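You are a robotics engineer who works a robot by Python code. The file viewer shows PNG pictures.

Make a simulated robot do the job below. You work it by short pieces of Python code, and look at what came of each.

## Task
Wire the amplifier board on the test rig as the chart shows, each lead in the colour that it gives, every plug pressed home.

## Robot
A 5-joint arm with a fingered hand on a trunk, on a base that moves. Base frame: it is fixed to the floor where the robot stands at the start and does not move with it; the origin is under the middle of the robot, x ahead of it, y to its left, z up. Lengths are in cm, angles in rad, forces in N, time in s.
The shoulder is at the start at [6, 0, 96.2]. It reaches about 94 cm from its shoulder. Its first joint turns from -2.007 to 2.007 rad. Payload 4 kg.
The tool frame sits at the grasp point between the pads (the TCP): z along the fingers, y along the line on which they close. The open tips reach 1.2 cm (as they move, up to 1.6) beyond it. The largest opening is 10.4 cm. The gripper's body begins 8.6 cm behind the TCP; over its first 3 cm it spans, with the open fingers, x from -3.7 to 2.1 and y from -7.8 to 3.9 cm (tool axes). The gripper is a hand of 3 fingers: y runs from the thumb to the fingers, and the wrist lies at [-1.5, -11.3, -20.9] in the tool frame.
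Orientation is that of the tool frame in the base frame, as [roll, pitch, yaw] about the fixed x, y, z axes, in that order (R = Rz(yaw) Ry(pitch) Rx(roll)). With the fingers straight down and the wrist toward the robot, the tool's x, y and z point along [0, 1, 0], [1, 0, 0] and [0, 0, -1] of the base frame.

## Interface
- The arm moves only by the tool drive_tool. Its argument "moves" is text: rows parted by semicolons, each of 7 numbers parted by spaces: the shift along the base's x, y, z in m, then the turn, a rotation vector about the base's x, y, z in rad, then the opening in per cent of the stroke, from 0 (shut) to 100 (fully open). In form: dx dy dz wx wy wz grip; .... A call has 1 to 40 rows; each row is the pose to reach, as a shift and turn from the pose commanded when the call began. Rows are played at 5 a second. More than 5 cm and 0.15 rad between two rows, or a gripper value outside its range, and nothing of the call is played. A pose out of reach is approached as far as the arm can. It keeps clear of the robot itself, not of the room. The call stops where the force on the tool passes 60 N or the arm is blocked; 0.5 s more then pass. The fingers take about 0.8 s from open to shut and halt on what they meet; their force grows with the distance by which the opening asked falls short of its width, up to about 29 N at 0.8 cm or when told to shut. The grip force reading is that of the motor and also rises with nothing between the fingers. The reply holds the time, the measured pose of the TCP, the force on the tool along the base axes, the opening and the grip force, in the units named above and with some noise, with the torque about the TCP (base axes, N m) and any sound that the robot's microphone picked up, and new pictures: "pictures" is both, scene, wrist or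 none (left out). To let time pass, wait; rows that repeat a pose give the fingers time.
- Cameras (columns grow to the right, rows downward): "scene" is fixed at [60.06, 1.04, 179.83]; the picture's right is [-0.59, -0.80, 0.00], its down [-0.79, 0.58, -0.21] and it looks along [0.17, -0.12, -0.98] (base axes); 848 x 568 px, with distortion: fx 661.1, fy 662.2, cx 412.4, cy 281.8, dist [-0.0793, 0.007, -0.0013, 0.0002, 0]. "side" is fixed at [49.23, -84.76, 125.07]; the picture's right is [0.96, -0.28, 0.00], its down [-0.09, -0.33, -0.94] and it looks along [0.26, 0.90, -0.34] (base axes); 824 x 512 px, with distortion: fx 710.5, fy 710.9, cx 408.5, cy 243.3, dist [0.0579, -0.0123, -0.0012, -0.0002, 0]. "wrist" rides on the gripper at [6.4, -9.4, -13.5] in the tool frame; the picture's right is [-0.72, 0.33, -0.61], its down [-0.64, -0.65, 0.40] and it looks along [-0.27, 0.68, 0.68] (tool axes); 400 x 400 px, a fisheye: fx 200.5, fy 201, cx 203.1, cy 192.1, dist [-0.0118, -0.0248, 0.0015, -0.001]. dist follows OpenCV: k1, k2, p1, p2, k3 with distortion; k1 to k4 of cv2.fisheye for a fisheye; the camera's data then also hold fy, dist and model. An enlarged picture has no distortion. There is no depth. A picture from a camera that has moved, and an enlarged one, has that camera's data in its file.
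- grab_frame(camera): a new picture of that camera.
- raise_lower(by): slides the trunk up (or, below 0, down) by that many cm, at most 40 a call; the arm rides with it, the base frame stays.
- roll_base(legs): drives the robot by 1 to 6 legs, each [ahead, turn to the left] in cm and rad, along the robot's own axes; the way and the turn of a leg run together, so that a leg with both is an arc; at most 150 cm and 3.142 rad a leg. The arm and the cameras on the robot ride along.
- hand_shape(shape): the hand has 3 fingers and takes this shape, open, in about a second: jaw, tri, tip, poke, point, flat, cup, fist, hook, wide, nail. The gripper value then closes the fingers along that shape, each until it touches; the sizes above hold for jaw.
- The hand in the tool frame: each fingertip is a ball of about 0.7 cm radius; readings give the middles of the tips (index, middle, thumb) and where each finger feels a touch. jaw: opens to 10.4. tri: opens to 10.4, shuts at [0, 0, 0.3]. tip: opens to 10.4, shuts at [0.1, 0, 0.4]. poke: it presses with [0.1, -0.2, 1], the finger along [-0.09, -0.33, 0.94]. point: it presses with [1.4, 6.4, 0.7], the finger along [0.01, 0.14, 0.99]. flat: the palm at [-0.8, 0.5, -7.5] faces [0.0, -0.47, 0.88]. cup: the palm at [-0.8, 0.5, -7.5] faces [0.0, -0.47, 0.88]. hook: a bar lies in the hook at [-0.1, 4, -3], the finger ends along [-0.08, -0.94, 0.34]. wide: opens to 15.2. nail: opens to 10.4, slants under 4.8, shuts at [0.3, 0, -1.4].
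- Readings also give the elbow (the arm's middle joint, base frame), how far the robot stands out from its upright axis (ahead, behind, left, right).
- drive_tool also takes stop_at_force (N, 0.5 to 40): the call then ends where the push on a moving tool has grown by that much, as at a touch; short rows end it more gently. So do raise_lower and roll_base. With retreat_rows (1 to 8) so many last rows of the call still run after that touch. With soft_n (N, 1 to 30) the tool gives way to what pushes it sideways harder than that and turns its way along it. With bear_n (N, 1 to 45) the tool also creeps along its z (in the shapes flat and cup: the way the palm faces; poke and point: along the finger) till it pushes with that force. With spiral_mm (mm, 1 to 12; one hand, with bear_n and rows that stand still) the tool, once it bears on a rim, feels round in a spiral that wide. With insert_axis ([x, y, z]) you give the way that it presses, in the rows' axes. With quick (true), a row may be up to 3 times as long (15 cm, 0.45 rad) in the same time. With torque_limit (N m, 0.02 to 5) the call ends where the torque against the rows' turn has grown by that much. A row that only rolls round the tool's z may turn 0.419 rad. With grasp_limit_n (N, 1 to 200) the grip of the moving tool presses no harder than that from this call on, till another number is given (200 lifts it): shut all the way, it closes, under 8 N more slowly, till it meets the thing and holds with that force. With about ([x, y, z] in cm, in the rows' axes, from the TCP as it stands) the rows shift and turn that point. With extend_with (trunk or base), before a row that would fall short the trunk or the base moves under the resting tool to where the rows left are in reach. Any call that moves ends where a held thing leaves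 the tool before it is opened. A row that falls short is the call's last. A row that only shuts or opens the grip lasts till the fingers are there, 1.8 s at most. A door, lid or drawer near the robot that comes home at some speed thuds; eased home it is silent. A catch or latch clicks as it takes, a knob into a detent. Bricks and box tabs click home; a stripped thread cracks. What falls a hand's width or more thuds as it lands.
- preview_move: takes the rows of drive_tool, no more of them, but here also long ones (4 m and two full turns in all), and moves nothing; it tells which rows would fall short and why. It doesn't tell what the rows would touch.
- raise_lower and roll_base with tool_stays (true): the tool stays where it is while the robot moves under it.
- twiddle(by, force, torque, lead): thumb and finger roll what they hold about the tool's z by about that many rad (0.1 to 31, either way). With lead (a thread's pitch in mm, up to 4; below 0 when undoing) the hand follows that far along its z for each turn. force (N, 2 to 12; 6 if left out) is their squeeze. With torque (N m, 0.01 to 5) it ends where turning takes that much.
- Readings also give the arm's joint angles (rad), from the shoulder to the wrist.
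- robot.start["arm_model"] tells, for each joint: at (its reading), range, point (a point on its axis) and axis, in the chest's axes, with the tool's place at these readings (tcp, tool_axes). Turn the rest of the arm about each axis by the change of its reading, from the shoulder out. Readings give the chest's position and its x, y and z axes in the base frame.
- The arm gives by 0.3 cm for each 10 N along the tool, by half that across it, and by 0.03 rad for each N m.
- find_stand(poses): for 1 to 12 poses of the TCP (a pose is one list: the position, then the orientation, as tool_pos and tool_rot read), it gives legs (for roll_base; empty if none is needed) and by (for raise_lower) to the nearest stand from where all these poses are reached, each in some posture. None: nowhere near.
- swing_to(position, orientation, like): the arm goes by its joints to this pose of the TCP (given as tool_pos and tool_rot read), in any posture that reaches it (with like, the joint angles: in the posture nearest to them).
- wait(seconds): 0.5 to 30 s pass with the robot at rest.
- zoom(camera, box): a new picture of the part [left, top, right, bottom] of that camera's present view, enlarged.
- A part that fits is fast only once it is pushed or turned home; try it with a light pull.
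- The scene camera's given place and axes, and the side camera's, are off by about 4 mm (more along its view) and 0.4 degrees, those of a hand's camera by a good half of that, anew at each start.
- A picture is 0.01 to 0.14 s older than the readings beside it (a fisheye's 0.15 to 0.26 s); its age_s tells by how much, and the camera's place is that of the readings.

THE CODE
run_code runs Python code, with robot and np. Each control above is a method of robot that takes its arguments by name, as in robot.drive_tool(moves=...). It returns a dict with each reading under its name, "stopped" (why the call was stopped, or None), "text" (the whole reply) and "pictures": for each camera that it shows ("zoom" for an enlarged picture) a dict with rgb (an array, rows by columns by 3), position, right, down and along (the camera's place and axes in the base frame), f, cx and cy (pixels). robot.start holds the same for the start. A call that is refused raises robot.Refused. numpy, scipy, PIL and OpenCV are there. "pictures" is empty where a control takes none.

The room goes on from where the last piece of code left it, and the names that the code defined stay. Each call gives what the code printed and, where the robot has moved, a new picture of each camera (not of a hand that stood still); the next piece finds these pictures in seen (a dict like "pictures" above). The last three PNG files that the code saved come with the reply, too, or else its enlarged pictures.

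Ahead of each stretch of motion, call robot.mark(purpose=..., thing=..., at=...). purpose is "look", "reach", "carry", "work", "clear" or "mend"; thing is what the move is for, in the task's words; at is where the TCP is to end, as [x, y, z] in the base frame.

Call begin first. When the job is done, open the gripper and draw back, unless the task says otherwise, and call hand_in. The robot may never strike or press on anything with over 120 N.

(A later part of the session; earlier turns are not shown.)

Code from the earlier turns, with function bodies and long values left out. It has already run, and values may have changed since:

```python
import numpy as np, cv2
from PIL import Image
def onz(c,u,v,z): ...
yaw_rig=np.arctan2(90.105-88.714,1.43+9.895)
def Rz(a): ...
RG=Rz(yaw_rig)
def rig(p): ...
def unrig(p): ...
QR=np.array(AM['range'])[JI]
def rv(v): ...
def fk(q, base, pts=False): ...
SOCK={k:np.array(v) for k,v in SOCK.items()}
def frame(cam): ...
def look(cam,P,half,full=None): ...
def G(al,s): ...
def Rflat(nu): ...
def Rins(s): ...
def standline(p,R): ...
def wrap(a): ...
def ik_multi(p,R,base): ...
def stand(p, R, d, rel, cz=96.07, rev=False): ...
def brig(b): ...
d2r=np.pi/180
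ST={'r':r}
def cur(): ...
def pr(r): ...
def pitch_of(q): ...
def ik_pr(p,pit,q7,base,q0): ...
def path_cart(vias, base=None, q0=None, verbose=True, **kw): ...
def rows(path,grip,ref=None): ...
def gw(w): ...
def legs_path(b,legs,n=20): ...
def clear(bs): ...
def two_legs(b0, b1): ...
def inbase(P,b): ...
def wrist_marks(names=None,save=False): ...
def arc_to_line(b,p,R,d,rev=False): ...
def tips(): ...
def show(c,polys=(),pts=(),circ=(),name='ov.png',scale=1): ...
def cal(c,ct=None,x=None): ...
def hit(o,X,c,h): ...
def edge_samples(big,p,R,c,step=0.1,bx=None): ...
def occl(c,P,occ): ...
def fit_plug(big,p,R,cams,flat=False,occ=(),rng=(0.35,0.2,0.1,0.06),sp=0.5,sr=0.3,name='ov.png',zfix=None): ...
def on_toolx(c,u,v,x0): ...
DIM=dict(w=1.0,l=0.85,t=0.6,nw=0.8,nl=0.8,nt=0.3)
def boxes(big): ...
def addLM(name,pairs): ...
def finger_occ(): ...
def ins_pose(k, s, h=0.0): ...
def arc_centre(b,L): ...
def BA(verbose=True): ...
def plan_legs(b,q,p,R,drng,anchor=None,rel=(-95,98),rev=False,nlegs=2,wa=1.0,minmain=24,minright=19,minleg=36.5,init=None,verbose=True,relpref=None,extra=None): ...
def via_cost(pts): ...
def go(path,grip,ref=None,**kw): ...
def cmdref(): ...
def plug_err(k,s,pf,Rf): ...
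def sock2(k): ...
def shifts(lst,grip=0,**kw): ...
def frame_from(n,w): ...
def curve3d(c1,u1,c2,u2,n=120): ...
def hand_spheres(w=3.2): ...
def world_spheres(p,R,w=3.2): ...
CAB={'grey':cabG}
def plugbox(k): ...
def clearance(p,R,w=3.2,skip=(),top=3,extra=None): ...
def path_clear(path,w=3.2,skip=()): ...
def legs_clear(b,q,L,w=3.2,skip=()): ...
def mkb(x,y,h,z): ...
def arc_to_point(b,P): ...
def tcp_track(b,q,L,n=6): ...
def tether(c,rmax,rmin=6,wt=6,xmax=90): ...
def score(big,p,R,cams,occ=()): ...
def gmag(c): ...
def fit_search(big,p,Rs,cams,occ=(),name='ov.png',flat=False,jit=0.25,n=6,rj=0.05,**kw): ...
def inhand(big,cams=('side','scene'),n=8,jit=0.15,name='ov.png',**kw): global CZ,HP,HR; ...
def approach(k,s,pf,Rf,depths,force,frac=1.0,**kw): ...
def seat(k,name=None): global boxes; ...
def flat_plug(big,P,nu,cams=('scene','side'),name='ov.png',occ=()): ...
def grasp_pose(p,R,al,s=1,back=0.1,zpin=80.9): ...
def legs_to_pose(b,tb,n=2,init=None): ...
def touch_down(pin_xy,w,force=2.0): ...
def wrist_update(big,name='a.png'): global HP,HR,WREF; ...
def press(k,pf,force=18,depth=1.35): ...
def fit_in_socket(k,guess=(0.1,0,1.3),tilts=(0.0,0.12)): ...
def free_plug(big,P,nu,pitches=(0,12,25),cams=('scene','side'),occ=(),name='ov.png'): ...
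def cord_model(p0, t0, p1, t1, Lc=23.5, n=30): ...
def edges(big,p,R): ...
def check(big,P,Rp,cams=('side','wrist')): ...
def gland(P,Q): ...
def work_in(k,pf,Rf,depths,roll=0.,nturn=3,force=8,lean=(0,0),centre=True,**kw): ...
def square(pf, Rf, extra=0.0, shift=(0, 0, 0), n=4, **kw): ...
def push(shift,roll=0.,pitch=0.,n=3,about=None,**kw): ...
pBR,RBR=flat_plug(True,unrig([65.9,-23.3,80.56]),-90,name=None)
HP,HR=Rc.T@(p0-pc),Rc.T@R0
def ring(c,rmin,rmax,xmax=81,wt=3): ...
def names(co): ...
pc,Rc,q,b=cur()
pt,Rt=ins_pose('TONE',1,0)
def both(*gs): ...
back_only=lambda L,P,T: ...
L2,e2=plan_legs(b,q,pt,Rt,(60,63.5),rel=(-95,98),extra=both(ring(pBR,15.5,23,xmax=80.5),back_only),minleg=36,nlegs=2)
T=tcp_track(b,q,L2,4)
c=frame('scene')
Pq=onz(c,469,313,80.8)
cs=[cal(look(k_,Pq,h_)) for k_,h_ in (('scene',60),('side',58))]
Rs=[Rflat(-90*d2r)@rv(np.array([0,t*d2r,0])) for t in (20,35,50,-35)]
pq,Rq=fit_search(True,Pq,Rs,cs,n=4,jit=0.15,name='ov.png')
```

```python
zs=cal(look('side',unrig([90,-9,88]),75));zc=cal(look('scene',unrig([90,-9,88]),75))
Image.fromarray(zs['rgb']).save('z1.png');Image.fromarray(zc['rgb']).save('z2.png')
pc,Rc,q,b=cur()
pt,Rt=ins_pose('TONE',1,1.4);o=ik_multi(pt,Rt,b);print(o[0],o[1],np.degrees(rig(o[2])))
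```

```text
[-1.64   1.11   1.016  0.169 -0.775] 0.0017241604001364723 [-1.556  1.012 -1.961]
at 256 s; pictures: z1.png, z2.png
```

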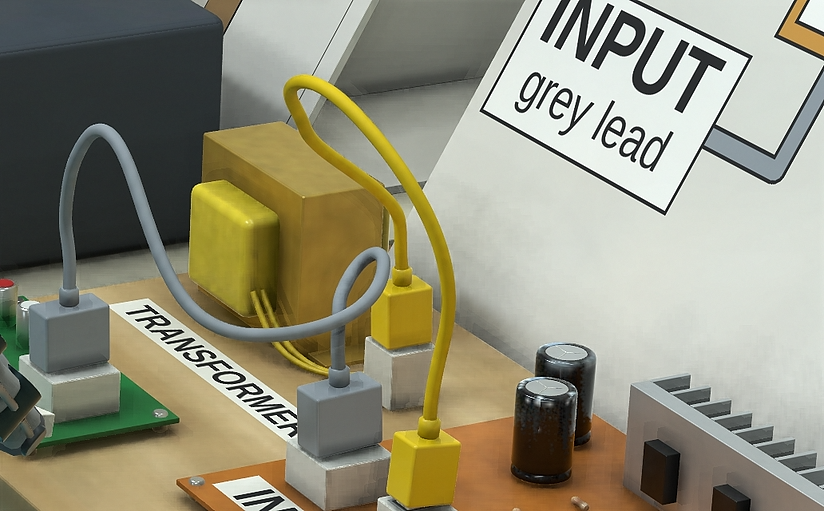

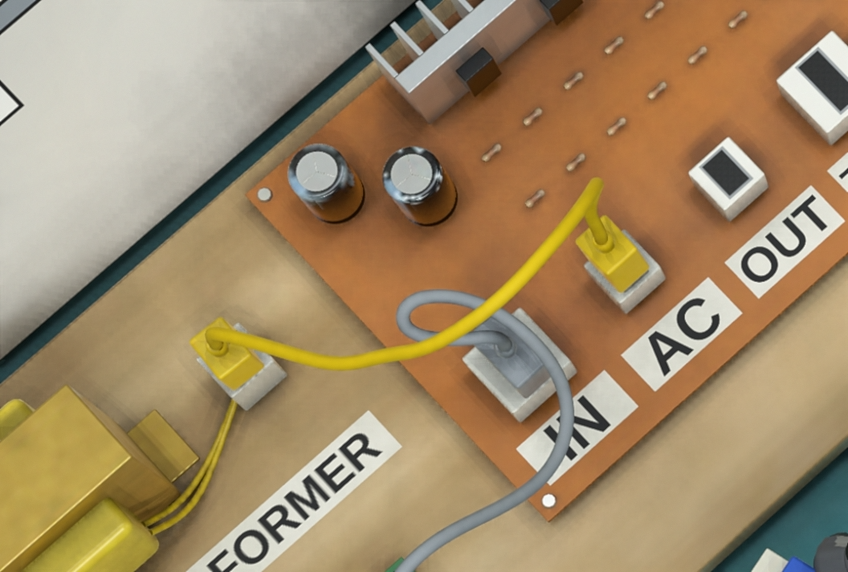

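```python
us=[(402,270),(400,220),(375,188),(330,158),(297,115),(291,88),(308,80),(355,112),(400,170),(440,240),(447,310),(437,375),(429,422)]
uc=[(215,344),(212,331),(245,338),(300,354),(345,362),(400,355),(450,334),(505,292),(560,232),(596,183),(592,205),(597,225),(603,243)]
CAB['yellow']=curve3d(zs,us,zc,uc);print((CAB['yellow']@RG)[::5].round(1))
Rt=fk(o[0],b)[1];pt=SOCK['TONE']+[0,0,DIM['l']+1.4]-Rt@HP
path=path_cart([(unrig([82,-16.5,87.8]),None),(unrig([86.8,-20,88.2]),None),(pt+unrig([-0.1,0,1.2]),Rt),(pt,Rt)])
print(len(path),[clearance(P,Q,2.0,skip=('sTONE','redL'),top=1)[0] for P,Q in path])
print([round(float((P+Q@(HP+HR[:,1]*1.65))[2]),1) for P,Q in path])
```

```text
[[ 93.5  -3.9  85.2]
 [ 92.3  -4.5  87.4]
 [ 90.6  -5.2  89. ]
 [ 88.8  -6.1  90.4]
 [ 87.3  -7.5  92. ]
 [ 86.6  -9.4  93.3]
 [ 86.7 -11.5  93.2]
 [ 87.5 -13.1  91.7]
 [ 88.3 -13.7  89.5]
 [ 88.6 -13.5  87.1]]
via [ 88.159 -20.473  87.106] q [-1.64   1.087  1.026  0.183 -0.775] err 0.0 [-0.  0. -0.]
via [ 88.259 -20.473  85.906] q [-1.641  1.111  1.016  0.17  -0.775] err 0.0 [ 0. -0.  0.]
17 [(5.3, 'table', 20), (5.4, 'table', 20), (5.3, 'wood', 20), (5.1, 'wood', 20), (5.0, 'wood', 20), (4.9, 'wood', 20), (4.9, 'wood', 20), (4.9, 'wood', 20), (4.8, 'cord yellow', 5), (4.6, 'cord yellow', 7), (4.4, 'cord yellow', 7), (4.4, 'cord yellow', 8), (4.2, 'cord yellow', 31), (3.8, 'cord yellow', 31), (3.2, 'cord yellow', 31), (2.5, 'cord yellow', 32), (1.6, 'cord yellow', 32)]
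[85.6, 85.7, 85.7, 85.7, 85.7, 85.7, 85.7, 85.7, 85.7, 85.7, 85.8, 85.8, 85.8, 85.8, 85.5, 84.9, 83.6]
at 256 s; pictures: none, as the robot has not moved
```

```python
robot.mark(purpose="carry",thing="blue plug to the board's TONE socket",at=pt.tolist())
r=go(path,0)
pf,Rf=inhand(True);plug_err('TONE',1,pf,Rf)
T=tips();print('index',Rf.T@(T[0]-pf),'thumb',Rf.T@(T[2]-pf))
```

```text
t 259.6 stopped None | tcp rig [ 88.179 -20.493  85.99 ] F [-0.9 -0.5 -0.3] tq [0.01, 0.02, 0.01] w 1.62 gf 5.0 | base [  26.1   28.8 -127.   108.2] q [-1.641  1.112  1.016  0.169 -0.777]
    fingertips: [[0.08, 1.39, 0.42], [-0.78, -0.24, -5.63], [0.12, -1.68, 0.28]]
    touch: [[0.12, 0.87, 0.37], -, [0.12, -1.1, 0.31]]
    joints allow a turn about the tool's z of: [0.0, 0.0]
score 8.13 centre [ 88.346 -20.928  85.329] w [ 1.    -0.02   0.006] n [ 0.007  0.063 -0.998] u [0.019 0.998 0.063] nu 83.5 {'n': 195, 'inl': 0.97}
hp [-0.024  0.142  0.795] was [-0.006 -0.053  0.82 ] rot (plug axes) [ 5.2 -0.8 -1.5]
nose tip from slot [0.125 0.084 0.734] tilt/yaw [ 3.6 -0.4 -1.1]
index [ 1.231 -0.267  0.351] thumb [-1.842 -0.307  0.343]
at 260 s; pictures: scene, wrist, side, ov.png
```

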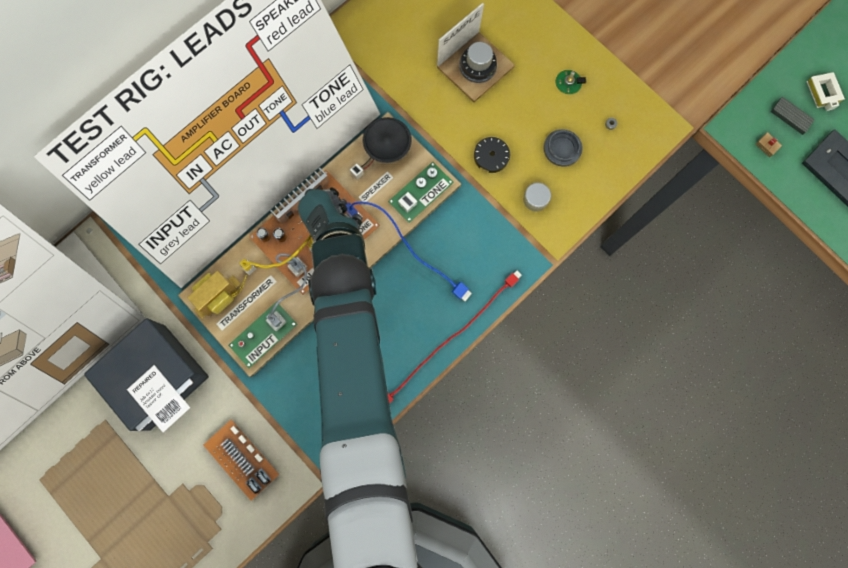

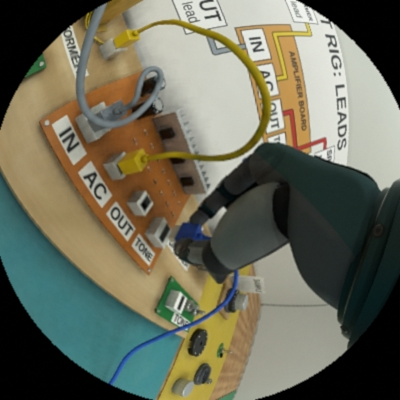

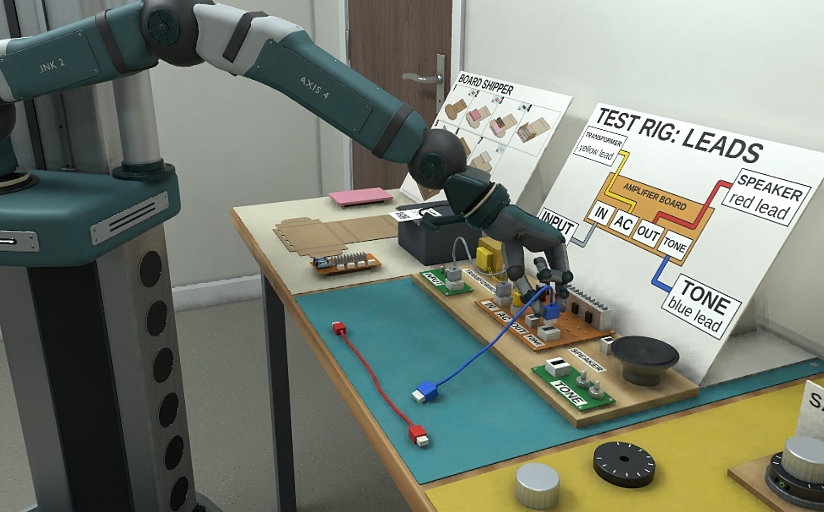

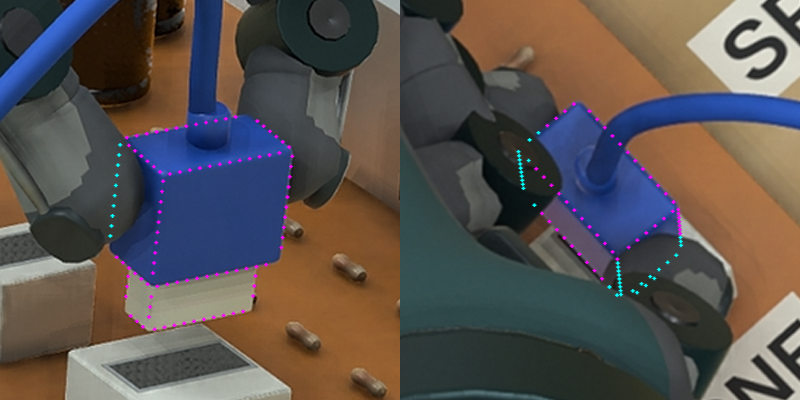

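```python
robot.mark(purpose="work",thing="blue plug in the board's TONE socket",at=ins_pose('TONE',1,0)[0].tolist())
r=approach('TONE',1,pf,Rf,[0.2,0.45,0.65,0.8,0.95,1.08,1.2],5.0,frac=0.6,grasp_limit_n=11)
pf,Rf=fit_in_socket('TONE',guess=(0,0,1.4),tilts=(-0.03,0.05))
```

```text
turn [-1.7 -0.1  1.3] left [ 1.9 -0.4  0.1]
t 261.5 stopped None | tcp rig [ 88.145 -20.529  84.88 ] F [1.1 0.2 3.8] tq [-0.03, -0.03, -0.01] w 1.55 gf 11.3 | base [  26.1   28.8 -127.   108.2] q [-1.641  1.122  1.037  0.12  -0.803]
    fingertips: [[0.08, 1.39, 0.42], [-0.82, -0.2, -5.82], [-0.01, -1.57, 0.34]]
    touch: [[-0.06, 0.84, 0.35], -, [0.03, -1.05, 0.28]]
    joints allow a turn about the tool's z of: [0.0, 0.0]
score 7.48 centre [ 88.203 -20.983  84.397] w [1.    0.027 0.006] n [ 0.004  0.058 -0.998] u [-0.028  0.998  0.058] nu 86.1 {'n': 192, 'inl': 0.93}
nose tip from slot [-0.023  0.02  -0.199] tilt/yaw [ 3.3 -0.3  1.6]
index [ 1.357 -0.101  0.311] thumb [-1.604 -0.153  0.259] [ 89.55  -20.642  84.524] [ 86.591 -20.778  84.557]
at 261 s; pictures: scene, wrist, side, ov.png
```

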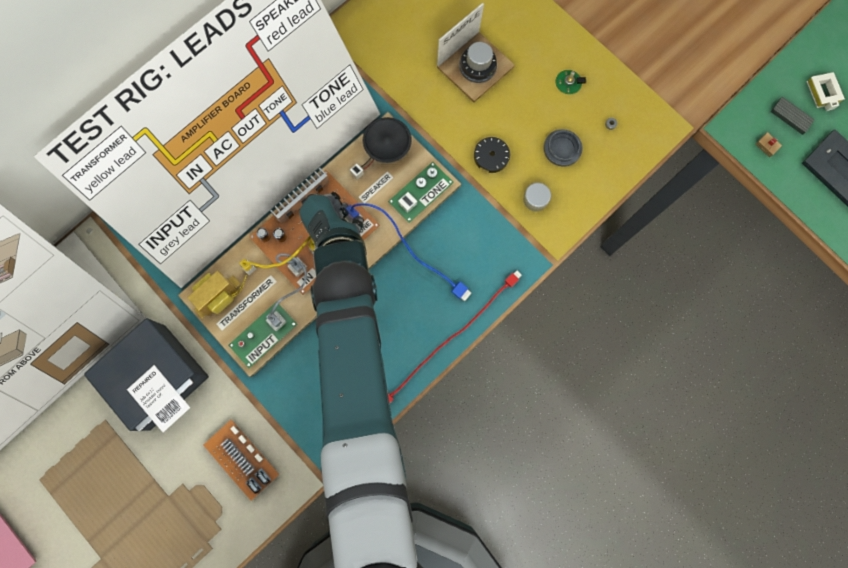

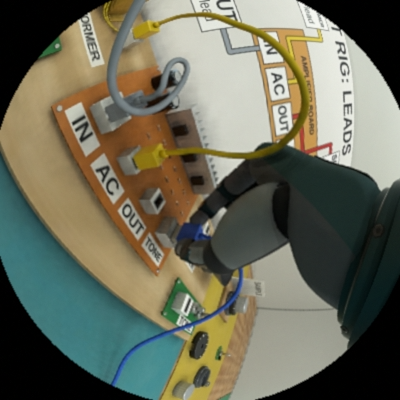

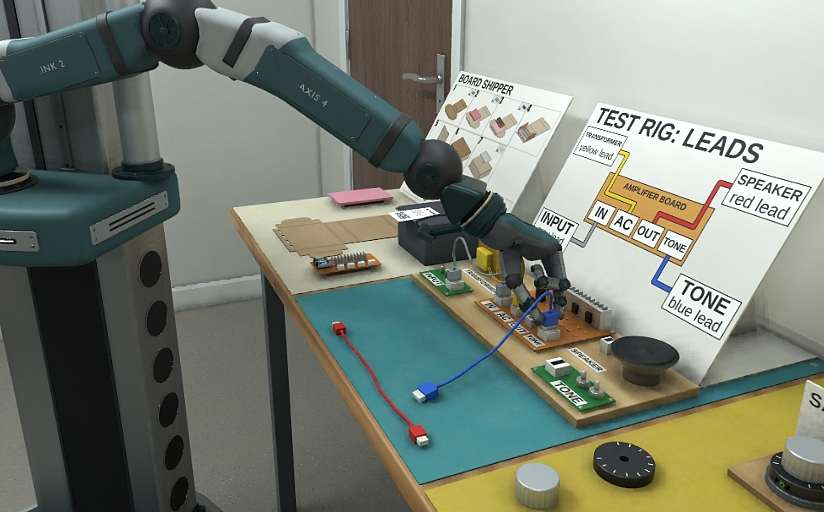

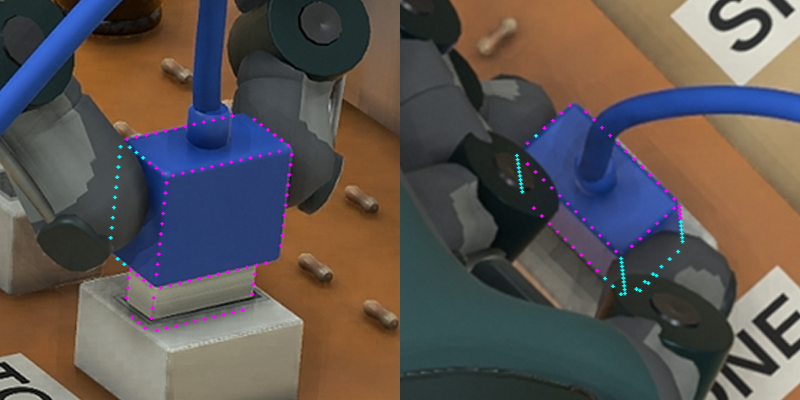

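```python
r=push((-0.02,0.05,-0.38),roll=4,pitch=-2,n=3,about=pf,grasp_limit_n=12.5)
pf,Rf=fit_in_socket('TONE',guess=(0,0,1.3),tilts=(-0.03,0.05))
```

```text
t 262.8 stopped None | tcp rig [ 88.058 -20.579  84.81 ] F [-1.1  0.7  6.9] tq [-0.03, 0.02, -0.04] w 1.58 gf 11.8 | base [  26.    28.7 -127.   108. ] q [-1.639  1.114  1.075  0.051 -0.742]
    mean force: [-1.11, 0.7, 6.96]
    fingertips: [[0.1, 1.42, 0.43], [-0.72, -0.26, -5.87], [0.01, -1.49, 0.36]]
    touch: [[0.07, 0.98, 0.43], -, [0.07, -1.0, 0.29]]
    joints allow a turn about the tool's z of: [0.0, 0.0]
score 7.31 centre [ 88.205 -20.891  84.298] w [0.999 0.024 0.033] n [ 0.032  0.019 -0.999] u [-0.025  1.     0.018] nu 30.8 {'n': 173, 'inl': 0.94}
nose tip from slot [ 0.026  0.048 -0.3  ] tilt/yaw [ 1.1 -1.9  1.4]
index [ 1.313 -0.176  0.131] thumb [-1.598 -0.121  0.18 ] [ 89.508 -20.731  84.519] [ 86.6   -20.753  84.37 ]
at 263 s; pictures: scene, wrist, side, ov.png
```

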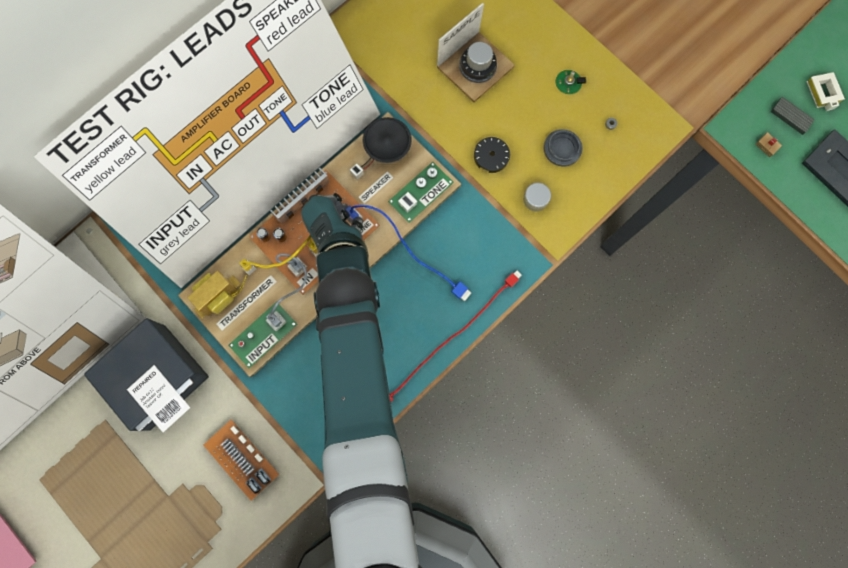

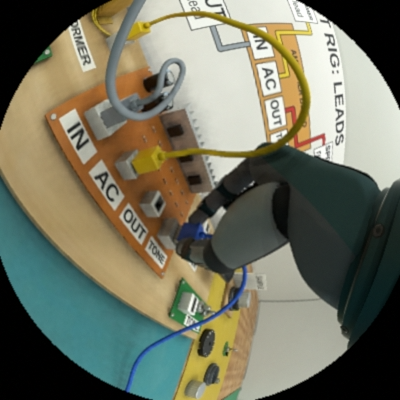

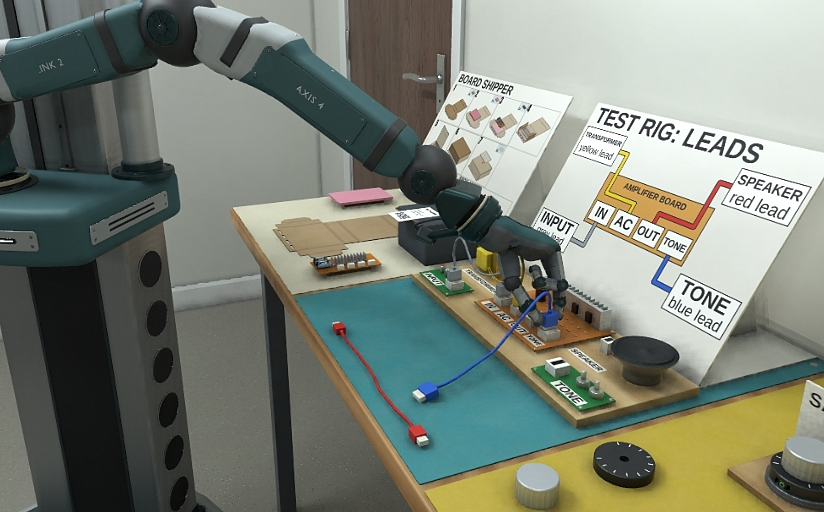

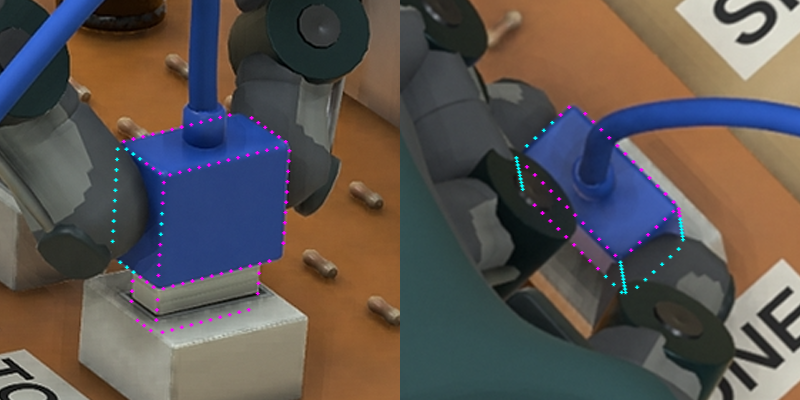

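```python
r=push((0.0,0.0,-0.8),roll=1.5,n=5,about=pf,grasp_limit_n=16)
pf,Rf=fit_in_socket('TONE',guess=(0,0,0.95),tilts=(-0.03,0.05))
```

```text
t 264.3 stopped None | tcp rig [ 87.993 -20.45   84.16 ] F [ 0.3  0.8 10.5] tq [-0.02, 0.03, 0.01] w 1.6 gf 16.3 | base [  25.9   28.8 -127.   108.1] q [-1.637  1.127  1.07   0.045 -0.712]
    mean force: [0.43, 1.0, 11.36]
    fingertips: [[0.05, 1.22, 0.41], [-0.72, -0.26, -5.87], [0.01, -1.49, 0.36]]
    touch: [[0.02, 1.01, 0.36], -, [0.0, -0.99, 0.26]]
    joints allow a turn about the tool's z of: [0.0, 0.0]
    heard: snap
score 6.57 centre [ 88.173 -20.905  83.807] w [ 0.998 -0.03   0.062] n [ 0.063  0.016 -0.998] u [0.029 0.999 0.018] nu 14.7 {'n': 167, 'inl': 0.98}
nose tip from slot [ 0.044  0.03  -0.789] tilt/yaw [ 1.  -3.6 -1.7]
index [ 1.062 -0.028  0.285] thumb [-1.648  0.011  0.271] [ 89.24  -20.653  83.906] [ 86.538 -20.585  83.698]
at 264 s; pictures: scene, wrist, side, ov.png
```

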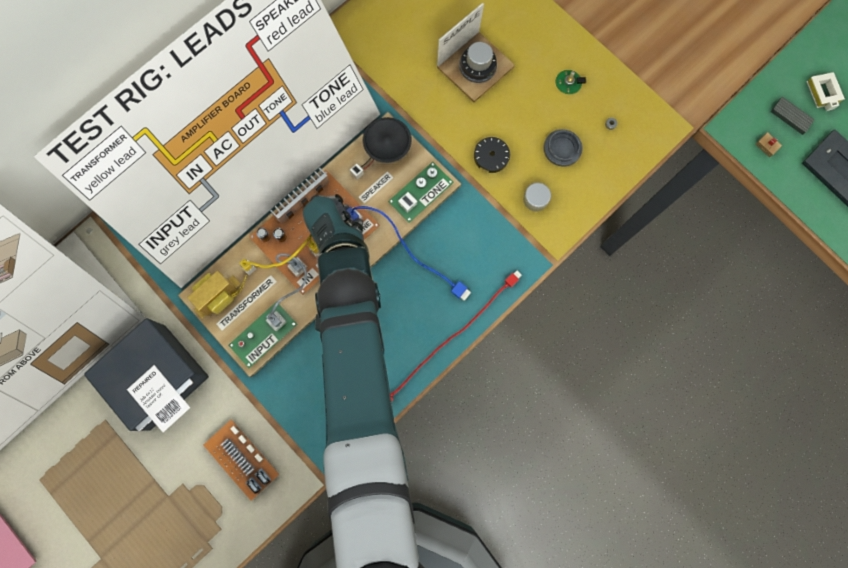

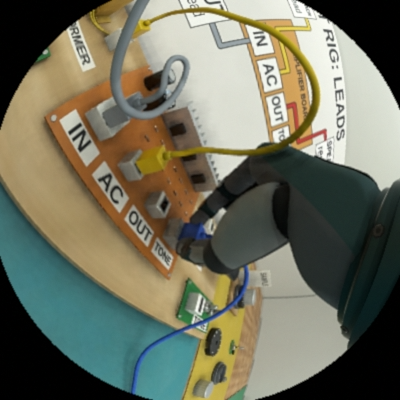

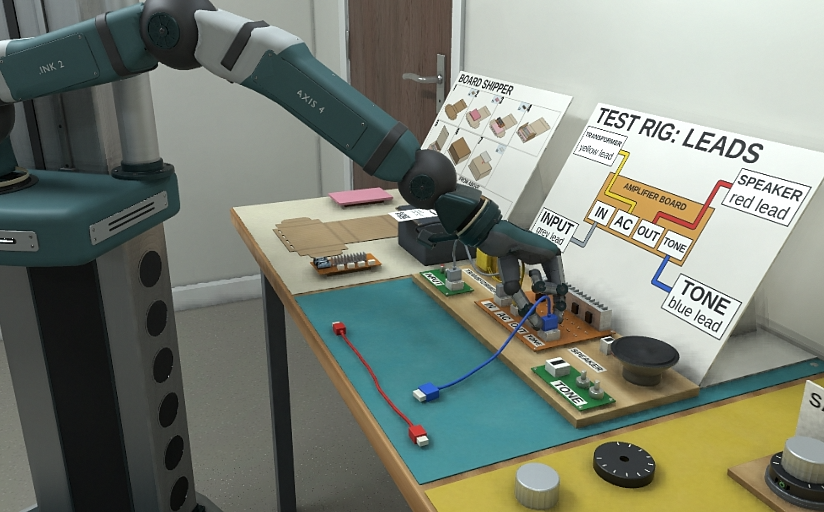

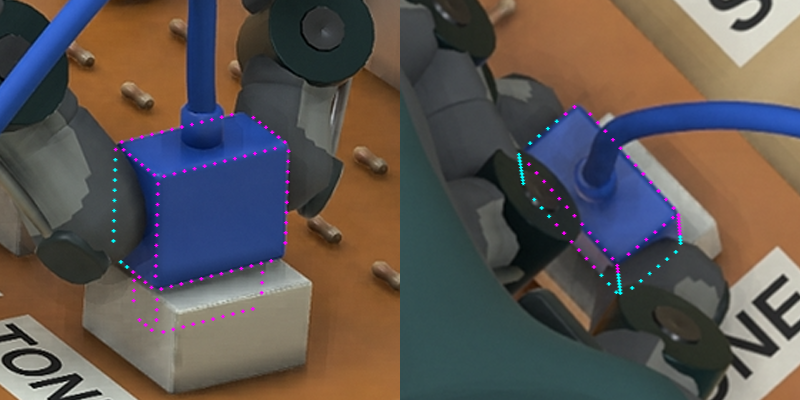

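```python
r=push((0.06,-0.03,0.98),roll=-3,n=3,about=pf,grasp_limit_n=11)
pf,Rf=fit_in_socket('TONE',guess=(0,0,0.88),tilts=(-0.03,0.05))
c=frame('scene');Pq=onz(c,461,291,80.7)
pY,RY=free_plug(True,Pq,185,pitches=(0,12,22),name='b.png')
zs=frame('side');zc=frame('scene')
Image.fromarray(np.hstack([cv2.resize(zs['rgb'][260:440,400:600],None,fx=3,fy=3),cv2.resize(zc['rgb'][160:340,320:520],None,fx=3,fy=3)])).save('z1.png')
```

```text
t 265.7 stopped None | tcp rig [ 88.134 -20.538  84.47 ] F [-1.3  0.1 -1.3] tq [0.0, 0.04, 0.03] w 1.54 gf 11.2 | base [  26.1   28.8 -127.   108.1] q [-1.639  1.121  1.072  0.054 -0.766]
    mean force: [-0.78, 0.48, -0.45]
    fingertips: [[0.01, 1.37, 0.36], [-0.72, -0.26, -5.87], [0.22, -1.57, 0.29]]
    touch: [[0.01, 0.99, 0.4], -, [0.2, -1.03, 0.33]]
    joints allow a turn about the tool's z of: [0.0, 0.0]
score 6.58 centre [ 88.175 -20.915  83.807] w [ 0.998 -0.033  0.059] n [ 0.06   0.028 -0.998] u [0.031 0.999 0.03 ] nu 25.2 {'n': 167, 'inl': 0.95}
nose tip from slot [ 0.042  0.04  -0.788] tilt/yaw [ 1.7 -3.4 -1.9]
index [ 1.367 -0.368  0.261] thumb [-1.578 -0.269  0.344] [ 89.524 -20.71   84.264] [ 86.594 -20.527  83.993]
score 10.4 centre [ 69.007 -25.267  80.584] w [-0.134  0.991  0.002] n [-0.99  -0.133 -0.044] u [-0.043 -0.008  0.999] nu -172.3 {'n': 372, 'inl': 0.96}
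pitch down 2.5 roll 0.1
at 266 s; pictures: scene, wrist, side, ov.png, b.png, z1.png
```

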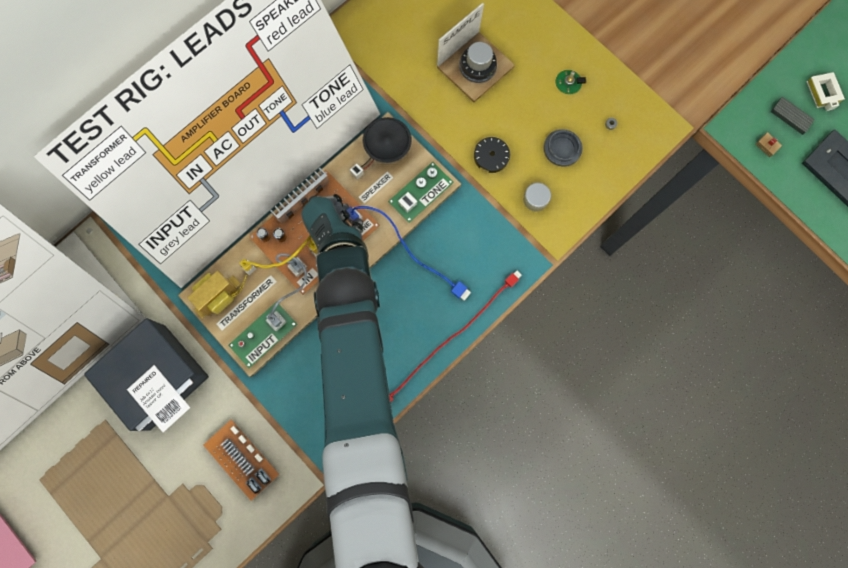

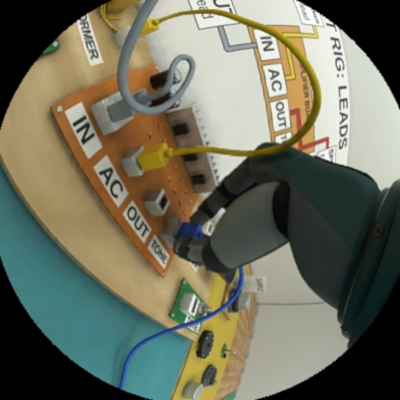

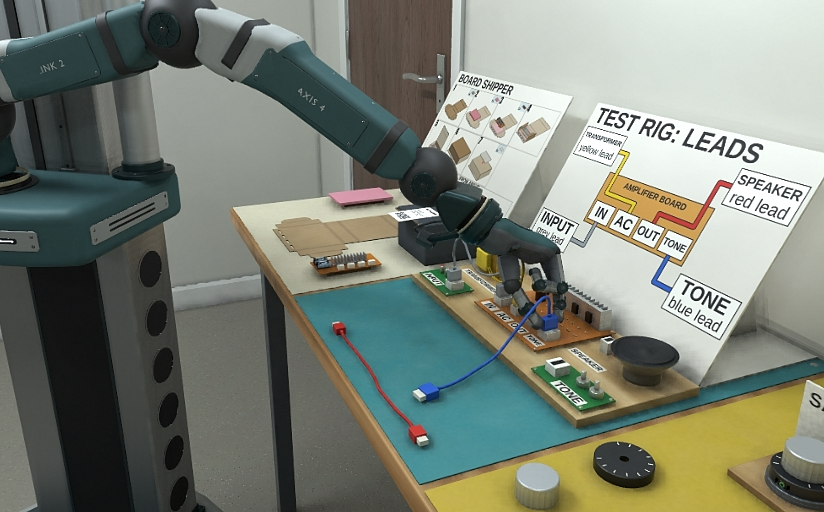

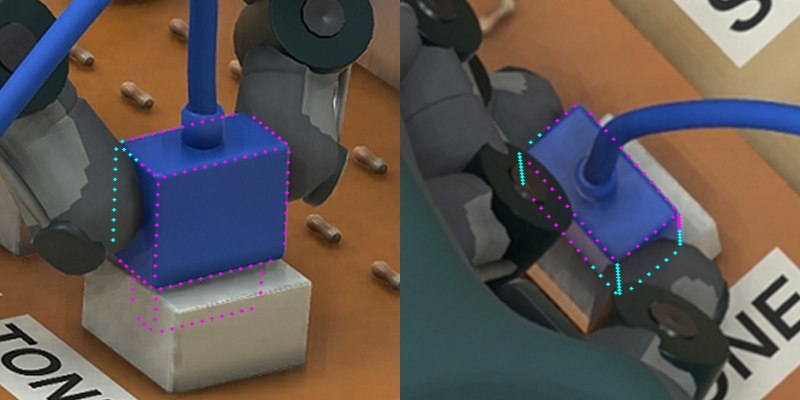

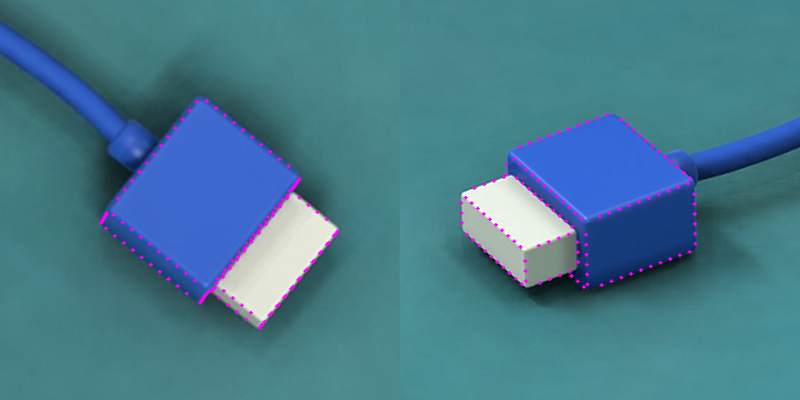

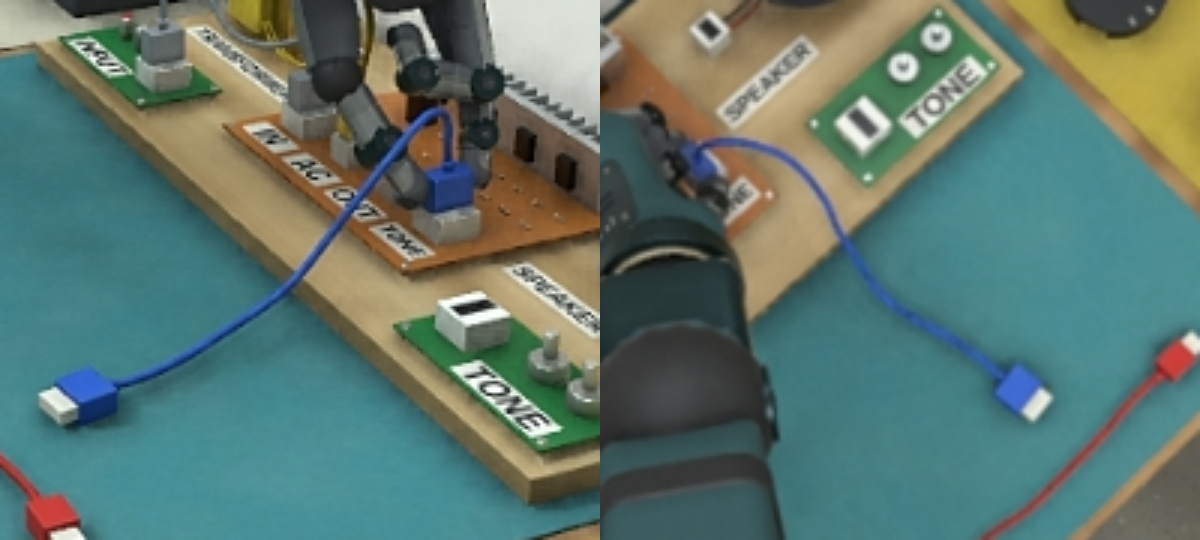

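```python
us=np.array([(120,383),(180,360),(240,322),(295,280),(340,215),(385,160),(432,112),(448,125),(449,165)])/3+[400,260]-0.33
uc=(np.array([(1002,368),(960,342),(915,318),(875,285),(845,245),(822,195),(780,156),(725,142),(700,153)])-[600,0])/3+[320,160]-0.33
CAB['blue']=curve3d(zs,us,zc,uc);print((CAB['blue']@RG)[::5].round(1));plugbox('TONE')
p,R,q,b=cur()
for a_ in (28,32,36,40):
    pg,Rg=grasp_pose(pY,RY,a_*d2r,1,back=0.3,zpin=80.9)
    W,az,el=standline(pg,Rg)
    print('al',a_,'az',round(np.degrees(wrap(az+np.pi-yaw_rig))),'el',round(np.degrees(el)),rig(W),clearance(pg,Rg,3.3,skip=('table',),top=4))
    for d in (52,56,60,63):
        tb=stand(pg,Rg,d,70*d2r,108.1,rev=True);o=ik_multi(pg,Rg,tb);o2=ik_multi(pg+[0,0,4],Rg,tb);print('    ',d,brig(tb)[:2].tolist(),o[0].round(2).tolist(),round(o[1],2),o2[0][3].round(2),clear(tb)['legL'])
    hp=Rg.T@(pY-pg);hr=Rg.T@RY
    Rt=Rins(1)@hr.T;pt=SOCK['TONE2']+[0,0,DIM['l']]-Rt@hp
    W,az,el=standline(pt,Rt);print('   ins az',round(np.degrees(wrap(az-yaw_rig))),'el',round(np.degrees(el)),rig(W),clearance(pt,Rt,2.0,skip=('sTONE2','blue'),top=4))
```

```text
[[ 70.5 -25.3  81.1]
 [ 72.8 -24.8  81.2]
 [ 75.2 -24.   81.3]
 [ 77.4 -23.5  82. ]
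 [ 79.4 -23.3  83.3]
 [ 80.8 -23.5  85.2]
 [ 82.2 -23.7  87.3]
 [ 84.  -23.5  88.8]
 [ 86.  -22.9  88.5]
 [ 87.5 -22.   86.7]]
al 28 az -34 el 24 [ 89.729 -33.94   90.375] [(-0.5, 'cord blue', 32), (0.2, 'pots', 39), (0.6, 'sTONE2', 37), (0.9, 'spk', 43)]
     52 [47.8, 0.6] [-1.22, 1.11, 1.54, 1.64, -1.91] 0.0 1.69 54.0
     56 [44.5, 2.8] [-1.22, 1.18, 1.36, 1.76, -1.91] 0.0 1.8 53.3
     60 [41.1, 5.0] [-1.22, 1.28, 1.13, 1.88, -1.91] 0.0 1.92 52.9
     63 [38.6, 6.7] [-1.22, 1.37, 0.92, 2.0, -1.91] 0.0 2.01 52.8
   ins az -32 el 45 [ 72.914 -19.793 103.599] [(1.6, 'pcbT', 0), (2.1, 'pots', 0), (2.1, 'spk', 3), (2.1, 'wood', 0)]
al 32 az -35 el 27 [ 89.026 -34.037  91.683] [(-0.3, 'cord blue', 13), (1.2, 'pots', 39), (1.5, 'sTONE2', 37), (2.3, 'spk', 43)]
     52 [47.9, 1.4] [-1.22, 1.08, 1.56, 1.61, -1.97] 0.0 1.65 53.2
     56 [44.6, 3.7] [-1.22, 1.15, 1.38, 1.72, -1.97] 0.0 1.76 52.4
     60 [41.3, 6.0] [-1.22, 1.25, 1.16, 1.84, -1.97] 0.0 1.88 52.0
     63 [38.8, 7.7] [-1.22, 1.34, 0.95, 1.95, -1.97] 0.0 1.98 51.8
   ins az -35 el 43 [ 72.914 -18.456 102.948] [(1.6, 'pcbT', 0), (2.1, 'pots', 0), (2.1, 'wood', 0), (2.2, 'spk', 3)]
al 36 az -36 el 30 [ 88.235 -34.147  92.938] [(-0.0, 'cord blue', 13), (2.2, 'pots', 39), (2.5, 'sTONE2', 37), (3.3, 'pcbT', 35)]
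     52 [48.0, 2.4] [-1.22, 1.04, 1.58, 1.57, -2.02] 0.0 1.62 52.3
     56 [44.8, 4.8] [-1.22, 1.12, 1.39, 1.68, -2.02] 0.0 1.72 51.4
     60 [41.6, 7.1] [-1.22, 1.22, 1.18, 1.8, -2.02] 0.0 1.84 50.9
     63 [39.1, 8.9] [-1.22, 1.31, 0.98, 1.91, -2.02] 0.0 1.94 50.6
   ins az -38 el 40 [ 72.914 -17.167 102.206] [(1.6, 'pcbT', 0), (2.1, 'pots', 0), (2.1, 'wood', 0), (2.2, 'spk', 3)]
al 40 az -38 el 33 [ 87.359 -34.268  94.134] [(0.2, 'cord blue', 13), (3.1, 'pots', 39), (3.4, 'sTONE2', 37), (4.1, 'pcbT', 34)]
     52 [48.2, 3.5] [-1.22, 1.02, 1.59, 1.53, -2.08] 0.0 1.59 51.2
     56 [45.1, 5.9] [-1.22, 1.09, 1.41, 1.64, -2.08] 0.0 1.69 50.2
     60 [41.9, 8.4] [-1.22, 1.19, 1.19, 1.76, -2.08] 0.0 1.8 49.6
     63 [39.6, 10.2] [-1.22, 1.28, 1.0, 1.87, -2.08] 0.0 1.9 49.3
   ins az -40 el 38 [ 72.914 -15.933 101.375] [(1.6, 'pcbT', 0), (2.1, 'pots', 0), (2.1, 'wood', 0), (2.2, 'spk', 3)]
at 266 s; pictures: none, as the robot has not moved
```

```python
c=frame('scene');cs_=frame('side')
b241=np.r_[unrig([23.3,-43.4,0])[:2],-48.2*d2r+yaw_rig]
def inbase(P,bb): return Rz(-bb[2])@(P-np.r_[bb[:2],0])
for uv,z in (((652,320),97),((652,440),97),((680,305),97),((760,300),97),((848,305),97),((660,520),97),((575,440),25),((575,505),25)):
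    print(uv,inbase(onz(c,*uv,z),b241).round(1))
print(ST['r']['text'])
p,R,q,b=cur()
def Pb(x,y,z): return Rz(b[2])@np.array([x,y,0.])+[b[0],b[1],z]
pts=[Pb(x,y,z) for x,y in ((18,10),(12,16),(-12,16),(18,-10)) for z in (80,85,90,97)]
Image.fromarray(show(cs_,pts=pts,name=None)).save('z1.png')
```

```text
(652, 320) [11.8 22.4 97. ]
(652, 440) [-3.2 22.2 97. ]
(680, 305) [14.1 18.8 97. ]
(760, 300) [15.6  8.1 97. ]
(848, 305) [15.9 -4.1 97. ]
(660, 520) [-12.7  20.9  97. ]
(575, 440) [-4.4 14.3 25. ]
(575, 505) [-18.8  13.7  25. ]
t: 265.7
tool_pos: [89.98, -9.64, 84.47]
tool_rot: [3.054, 0.573, 1.656]
force: [-1.3, -0.1, -1.3]
mean force: [-0.78, 0.48, -0.45]
torque: [0.0, 0.04, 0.03]
width: 1.54
gripper_force: 11.2
shape: tip
fingertips: [[0.01, 1.37, 0.36], [-0.72, -0.26, -5.87], [0.22, -1.57, 0.29]]
touch: [[0.01, 0.99, 0.4], -, [0.2, -1.03, 0.33]]
joint angles: [-1.639, 1.121, 0.0, 1.072, 0.0, 0.054, -0.766]
elbow: [48.34, 12.38, 119.52]
joints allow a turn about the tool's z of: [0.0, 0.0]
trunk travel left (down, up): [-59.4, 39.6]
robot x, y, heading: [22.04, 31.91, -2.088]
stands out: [28.6, 28.6, 81.9, 32.6]
chest position: [22.37, 31.79, 108.08]
chest axes: [[-0.5007, -0.8656, 0.0], [0.8656, -0.5007, -0.0004], [0.0003, -0.0002, 1.0]]
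at 266 s; pictures: z1.png
```

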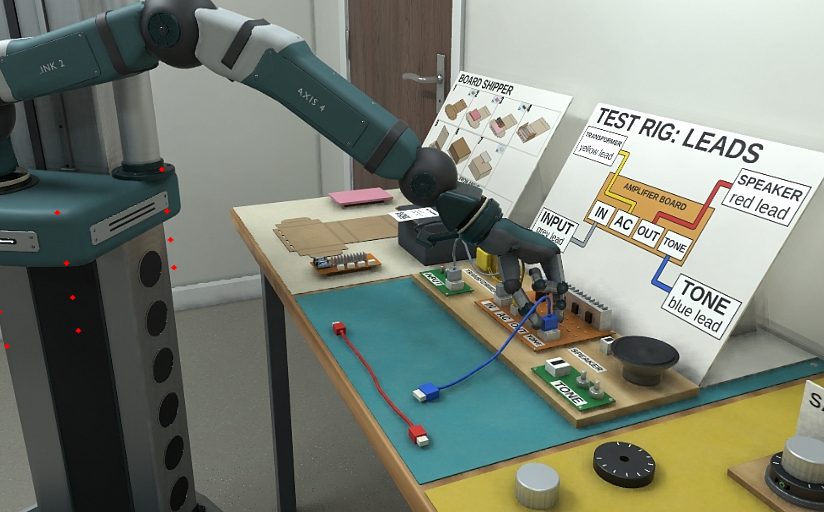

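```python
alB=33*d2r
pg,Rg=grasp_pose(pY,RY,alB,1,back=0.3,zpin=80.9)
hp=Rg.T@(pY-pg);hr=Rg.T@RY
Rt=Rins(1)@hr.T;pt=SOCK['TONE2']+[0,0,DIM['l']]-Rt@hp
p,R,q,b=cur()
Rt2=Rz(1.5*d2r)@Rt
for d in (38,40,42):
    tb=stand(pt,Rt2,d,30*d2r,108.1);o=ik_multi(pg,Rg,tb);o3=ik_multi(pg+[0,0,4],Rg,tb);o2=ik_multi(pt,Rt,tb)
    print(d,brig(tb),'pick',o[0].round(2),o3[0][3].round(2),np.degrees(rig(o[2])).round(1),'ins',o2[0].round(2),np.degrees(rig(o2[2])).round(1))
L,e=plan_legs(b,q,pt,Rt2,(39.5,40.5),rel=(15,60),minleg=36,minmain=22)
og=ik_multi(pg,Rg,e);best=[]
for x in range(36,80,6):
    for y in range(-24,13,6):
        qq=ik_pr(unrig([x,y,96]),pitch_of(og[0])-0.35,og[0][4],b,np.array([q[0],0.8,1.3,1.6,-2]))
        if (qq<QR[:,0]+0.05).any() or (qq>QR[:,1]-0.05).any() or np.linalg.norm(fk(qq,b)[0]-unrig([x,y,96]))>0.1: continue
        T=tcp_track(b,qq,L,8);ln=np.linalg.norm(np.diff(T,axis=0),axis=1).sum()
        best.append((round(np.linalg.norm(T[0]-rig(p))+ln+np.linalg.norm(T[-1]-rig(pg))),x,y,T[-1].round(0).tolist(),T[:,0].max().round(),qq.round(2).tolist()))
for o in sorted(best)[:8]: print(o)
```

```text
38 [ 38.7   8.4 -64.4 108.1] pick [-0.44  1.25  1.13  1.85 -2.01] 1.88 [ 1.3 -1.1 -3.3] ins [-0.52  0.58  2.19 -0.47 -0.81] [ 0.6 -0.4  0.8]
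40 [ 37.    9.6 -64.4 108.1] pick [-0.44  1.31  1.    1.92 -2.01] 1.95 [ 1.3 -1.  -3.1] ins [-0.52  0.61  2.12 -0.43 -0.81] [ 0.6 -0.4  0.8]
42 [ 35.4  10.7 -64.4 108.1] pick [-0.44  1.39  0.84  2.01 -2.01] 2.01 [ 1.2 -1.  -3. ] ins [-0.52  0.64  2.05 -0.39 -0.81] [ 0.6 -0.4  0.8]
legs [[-0.246, 0.794], [22.361, 0.562]] cost 26.7 end [ 35.3   9.  -49.4 108.1] lat 0.0 d 40.5 rel 15 {'main': 26.6, 'right': 80.5, 'legR': 91.5, 'legL': 46.6}
  tcp [[88.0, -20.0], [97.0, -7.0], [102.0, 7.0], [105.0, 23.0], [105.0, 39.0], [104.0, 44.0], [102.0, 49.0], [100.0, 54.0], [97.0, 59.0]]
(133, 48, 0, [68.0, 24.0, 96.0], np.float64(68.0), [-1.57, 0.58, 1.72, 1.58, -2.01])
(134, 42, 0, [67.0, 18.0, 96.0], np.float64(67.0), [-1.45, 0.49, 1.89, 1.51, -2.01])
(134, 42, 6, [61.0, 20.0, 96.0], np.float64(61.0), [-1.62, 0.39, 2.05, 1.44, -2.01])
(134, 48, 6, [62.0, 26.0, 96.0], np.float64(62.0), [-1.73, 0.49, 1.88, 1.51, -2.01])
(134, 54, 0, [69.0, 30.0, 96.0], np.float64(69.0), [-1.66, 0.69, 1.52, 1.67, -2.01])
(135, 36, 0, [66.0, 13.0, 96.0], np.float64(66.0), [-1.3, 0.41, 2.01, 1.46, -2.01])
(135, 36, 6, [60.0, 14.0, 96.0], np.float64(60.0), [-1.46, 0.3, 2.19, 1.39, -2.01])
(135, 54, 6, [64.0, 31.0, 96.0], np.float64(64.0), [-1.8, 0.61, 1.67, 1.6, -2.01])
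at 266 s; pictures: none, as the robot has not moved
```

```python
p,R,q,b=cur();zt=R[:,2]
pe=unrig([50,-2,96])
vias=[(p-zt*1.2+[0,0,1.0],pitch_of(q),q[4]),(p+unrig([-1.5,1.2,6.5]),pitch_of(q),q[4]),(unrig([76,-15,95]),pitch_of(q)+0.3,q[4]-0.2),(pe,3.5,-1.7)]
path=path_cart(vias);print(len(path),[clearance(P,Q,2.9,skip=('sTONE','pTONE','redL'),top=1)[0] for P,Q in path[:9]],ST['qend'])
qe=ST['qend']
L,e=plan_legs(b,qe,pt,Rt2,(37.8,38.6),rel=(15,60),minleg=36,minmain=22,extra=lambda L,P,T:list(3*np.maximum(0,2-L[:,0])))
print(legs_clear(b,qe,L,3.3),ik_multi(pg,Rg,e)[0])
```

```text
16 [(1.0, 'cord yellow', 32), (2.0, 'cord blue', 20), (4.0, 'cord yellow', 5), (3.8, 'cord yellow', 5), (4.9, 'cord yellow', 6), (7.0, 'cord yellow', 6), (9.8, 'cord yellow', 6), (11.9, 'cord grey', 6), (13.3, 'table', 0)] [-1.558  0.422  1.843  1.235 -1.7  ]
legs [[1.972, 0.991], [22.154, 0.365]] cost 28.6 end [ 36.9   7.9 -49.3 108.1] lat 0.0 d 38.6 rel 15 {'main': 25.0, 'right': 79.4, 'legR': 90.1, 'legL': 46.8}
  tcp [[50.0, -2.0], [57.0, 4.0], [61.0, 12.0], [64.0, 21.0], [65.0, 30.0], [66.0, 28.0], [68.0, 27.0], [70.0, 26.0], [72.0, 25.0]]
((10.6, 'pcb2', 0), 6) [-0.175  1.268  1.091  1.871 -2.012]
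at 266 s; pictures: none, as the robot has not moved
```

```python
robot.mark(purpose="clear",thing="blue plug in the board's TONE socket",at=pe.tolist())
g=gw(2.9)
pre=[(p+[0,0,-0.05],R),(p-zt*0.5+[0,0,0.2],R)]
r=go(pre+path,[g]*5+[gw(3.3)]*(len(path)-3))
p,R,q,b=cur()
seat('TONE',name='s1.png')
pY,RY=free_plug(True,pY,188,pitches=(0,10),name='b.png')
L,e=plan_legs(b,q,pt,Rt2,(37.8,38.6),rel=(15,60),minleg=36,minmain=22,extra=lambda L,P,T:list(3*np.maximum(0,2-L[:,0])))
robot.mark(purpose="reach",thing="blue lead's free plug",at=pg.tolist())
r=pr(robot.roll_base(legs=L))
p,R,q,b=cur()
for a_ in (31,33,35):
    pg_,Rg_=grasp_pose(pY,RY,a_*d2r,1,back=0.3,zpin=80.9);o=ik_multi(pg_,Rg_,b);Rr=fk(o[0],b)[1]
    hr=Rr.T@RY;Rt_=Rins(1)@hr.T;o2=ik_multi(SOCK['TONE2']+[0,0,1.3],Rt_,b)
    hr=Rg_.T@RY;Rt_=Rins(1)@hr.T;o3=ik_multi(SOCK['TONE2']+[0,0,1.3],Rt_,b)
    print(a_,o[0].round(2),np.degrees(rig(o[2])).round(1),'ins if stuck',np.degrees(rig(o2[2])).round(1),'if aligned',np.degrees(rig(o3[2])).round(1))
```

```text
t 270.9 stopped None | tcp rig [50.052 -1.896 96.05 ] F [-0.1  0.9  0.8] tq [-0.01, -0.03, 0.0] w 3.18 gf 0.2 | base [  26.1   28.8 -127.   108.1] q [-1.564  0.421  1.843  1.237 -1.695]
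    fingertips: [[0.12, 2.38, 0.37], [-1.0, -0.39, -4.64], [0.03, -2.44, 0.31]]
    joints allow a turn about the tool's z of: [0.349, 0.0]
score 8.68 centre [ 88.178 -20.913  83.81 ] w [ 0.999 -0.028  0.046] n [ 0.047  0.034 -0.998] u [0.026 0.999 0.036] nu 36.1 {'n': 240, 'inl': 0.96}
TONE nose tip from slot [ 0.023  0.051 -0.786] tilt/yaw [ 2.  -2.7 -1.5]
score 10.09 centre [ 69.002 -25.268  80.595] w [-0.133  0.991  0.001] n [-0.99  -0.132 -0.054] u [-0.053 -0.008  0.999] nu -172.4 {'n': 355, 'inl': 0.91}
pitch down 3.1 roll 0.1
legs [[1.972, 0.991], [22.168, 0.365]] cost 28.6 end [ 36.9   7.9 -49.3 108.1] lat 0.0 d 38.6 rel 15 {'main': 25.0, 'right': 79.4, 'legR': 90.1, 'legL': 46.8}
  tcp [[50.0, -2.0], [57.0, 5.0], [61.0, 12.0], [64.0, 21.0], [65.0, 30.0], [66.0, 29.0], [68.0, 27.0], [70.0, 26.0], [72.0, 25.0]]
t 275.4 stopped None | tcp rig [71.763 24.917 96.13 ] F [-1.3  0.2 -0.1] tq [-0.02, 0.01, -0.02] w 3.18 gf 0.1 | base [ 36.9   7.8 -48.9 108.2] q [-1.564  0.419  1.845  1.236 -1.695]
    fingertips: [[0.12, 2.38, 0.37], [-1.0, -0.39, -4.64], [0.03, -2.44, 0.31]]
31 [-0.17  1.28  1.07  1.89 -1.99] [ 1.4 -1.1 -3.6] ins if stuck [-1.   0.7 -1.3] if aligned [-0.2  0.1 -0.2]
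33 [-0.17  1.26  1.11  1.86 -2.02] [ 1.2 -1.  -3. ] ins if stuck [-0.2  0.1 -0.3] if aligned [ 0.5 -0.3  0.6]
35 [-0.17  1.24  1.14  1.82 -2.04] [ 1.  -0.8 -2.3] ins if stuck [ 0.6 -0.4  0.8] if aligned [ 1.1 -0.8  1.4]
at 275 s; pictures: scene, wrist, side, s1.png, b.png
```

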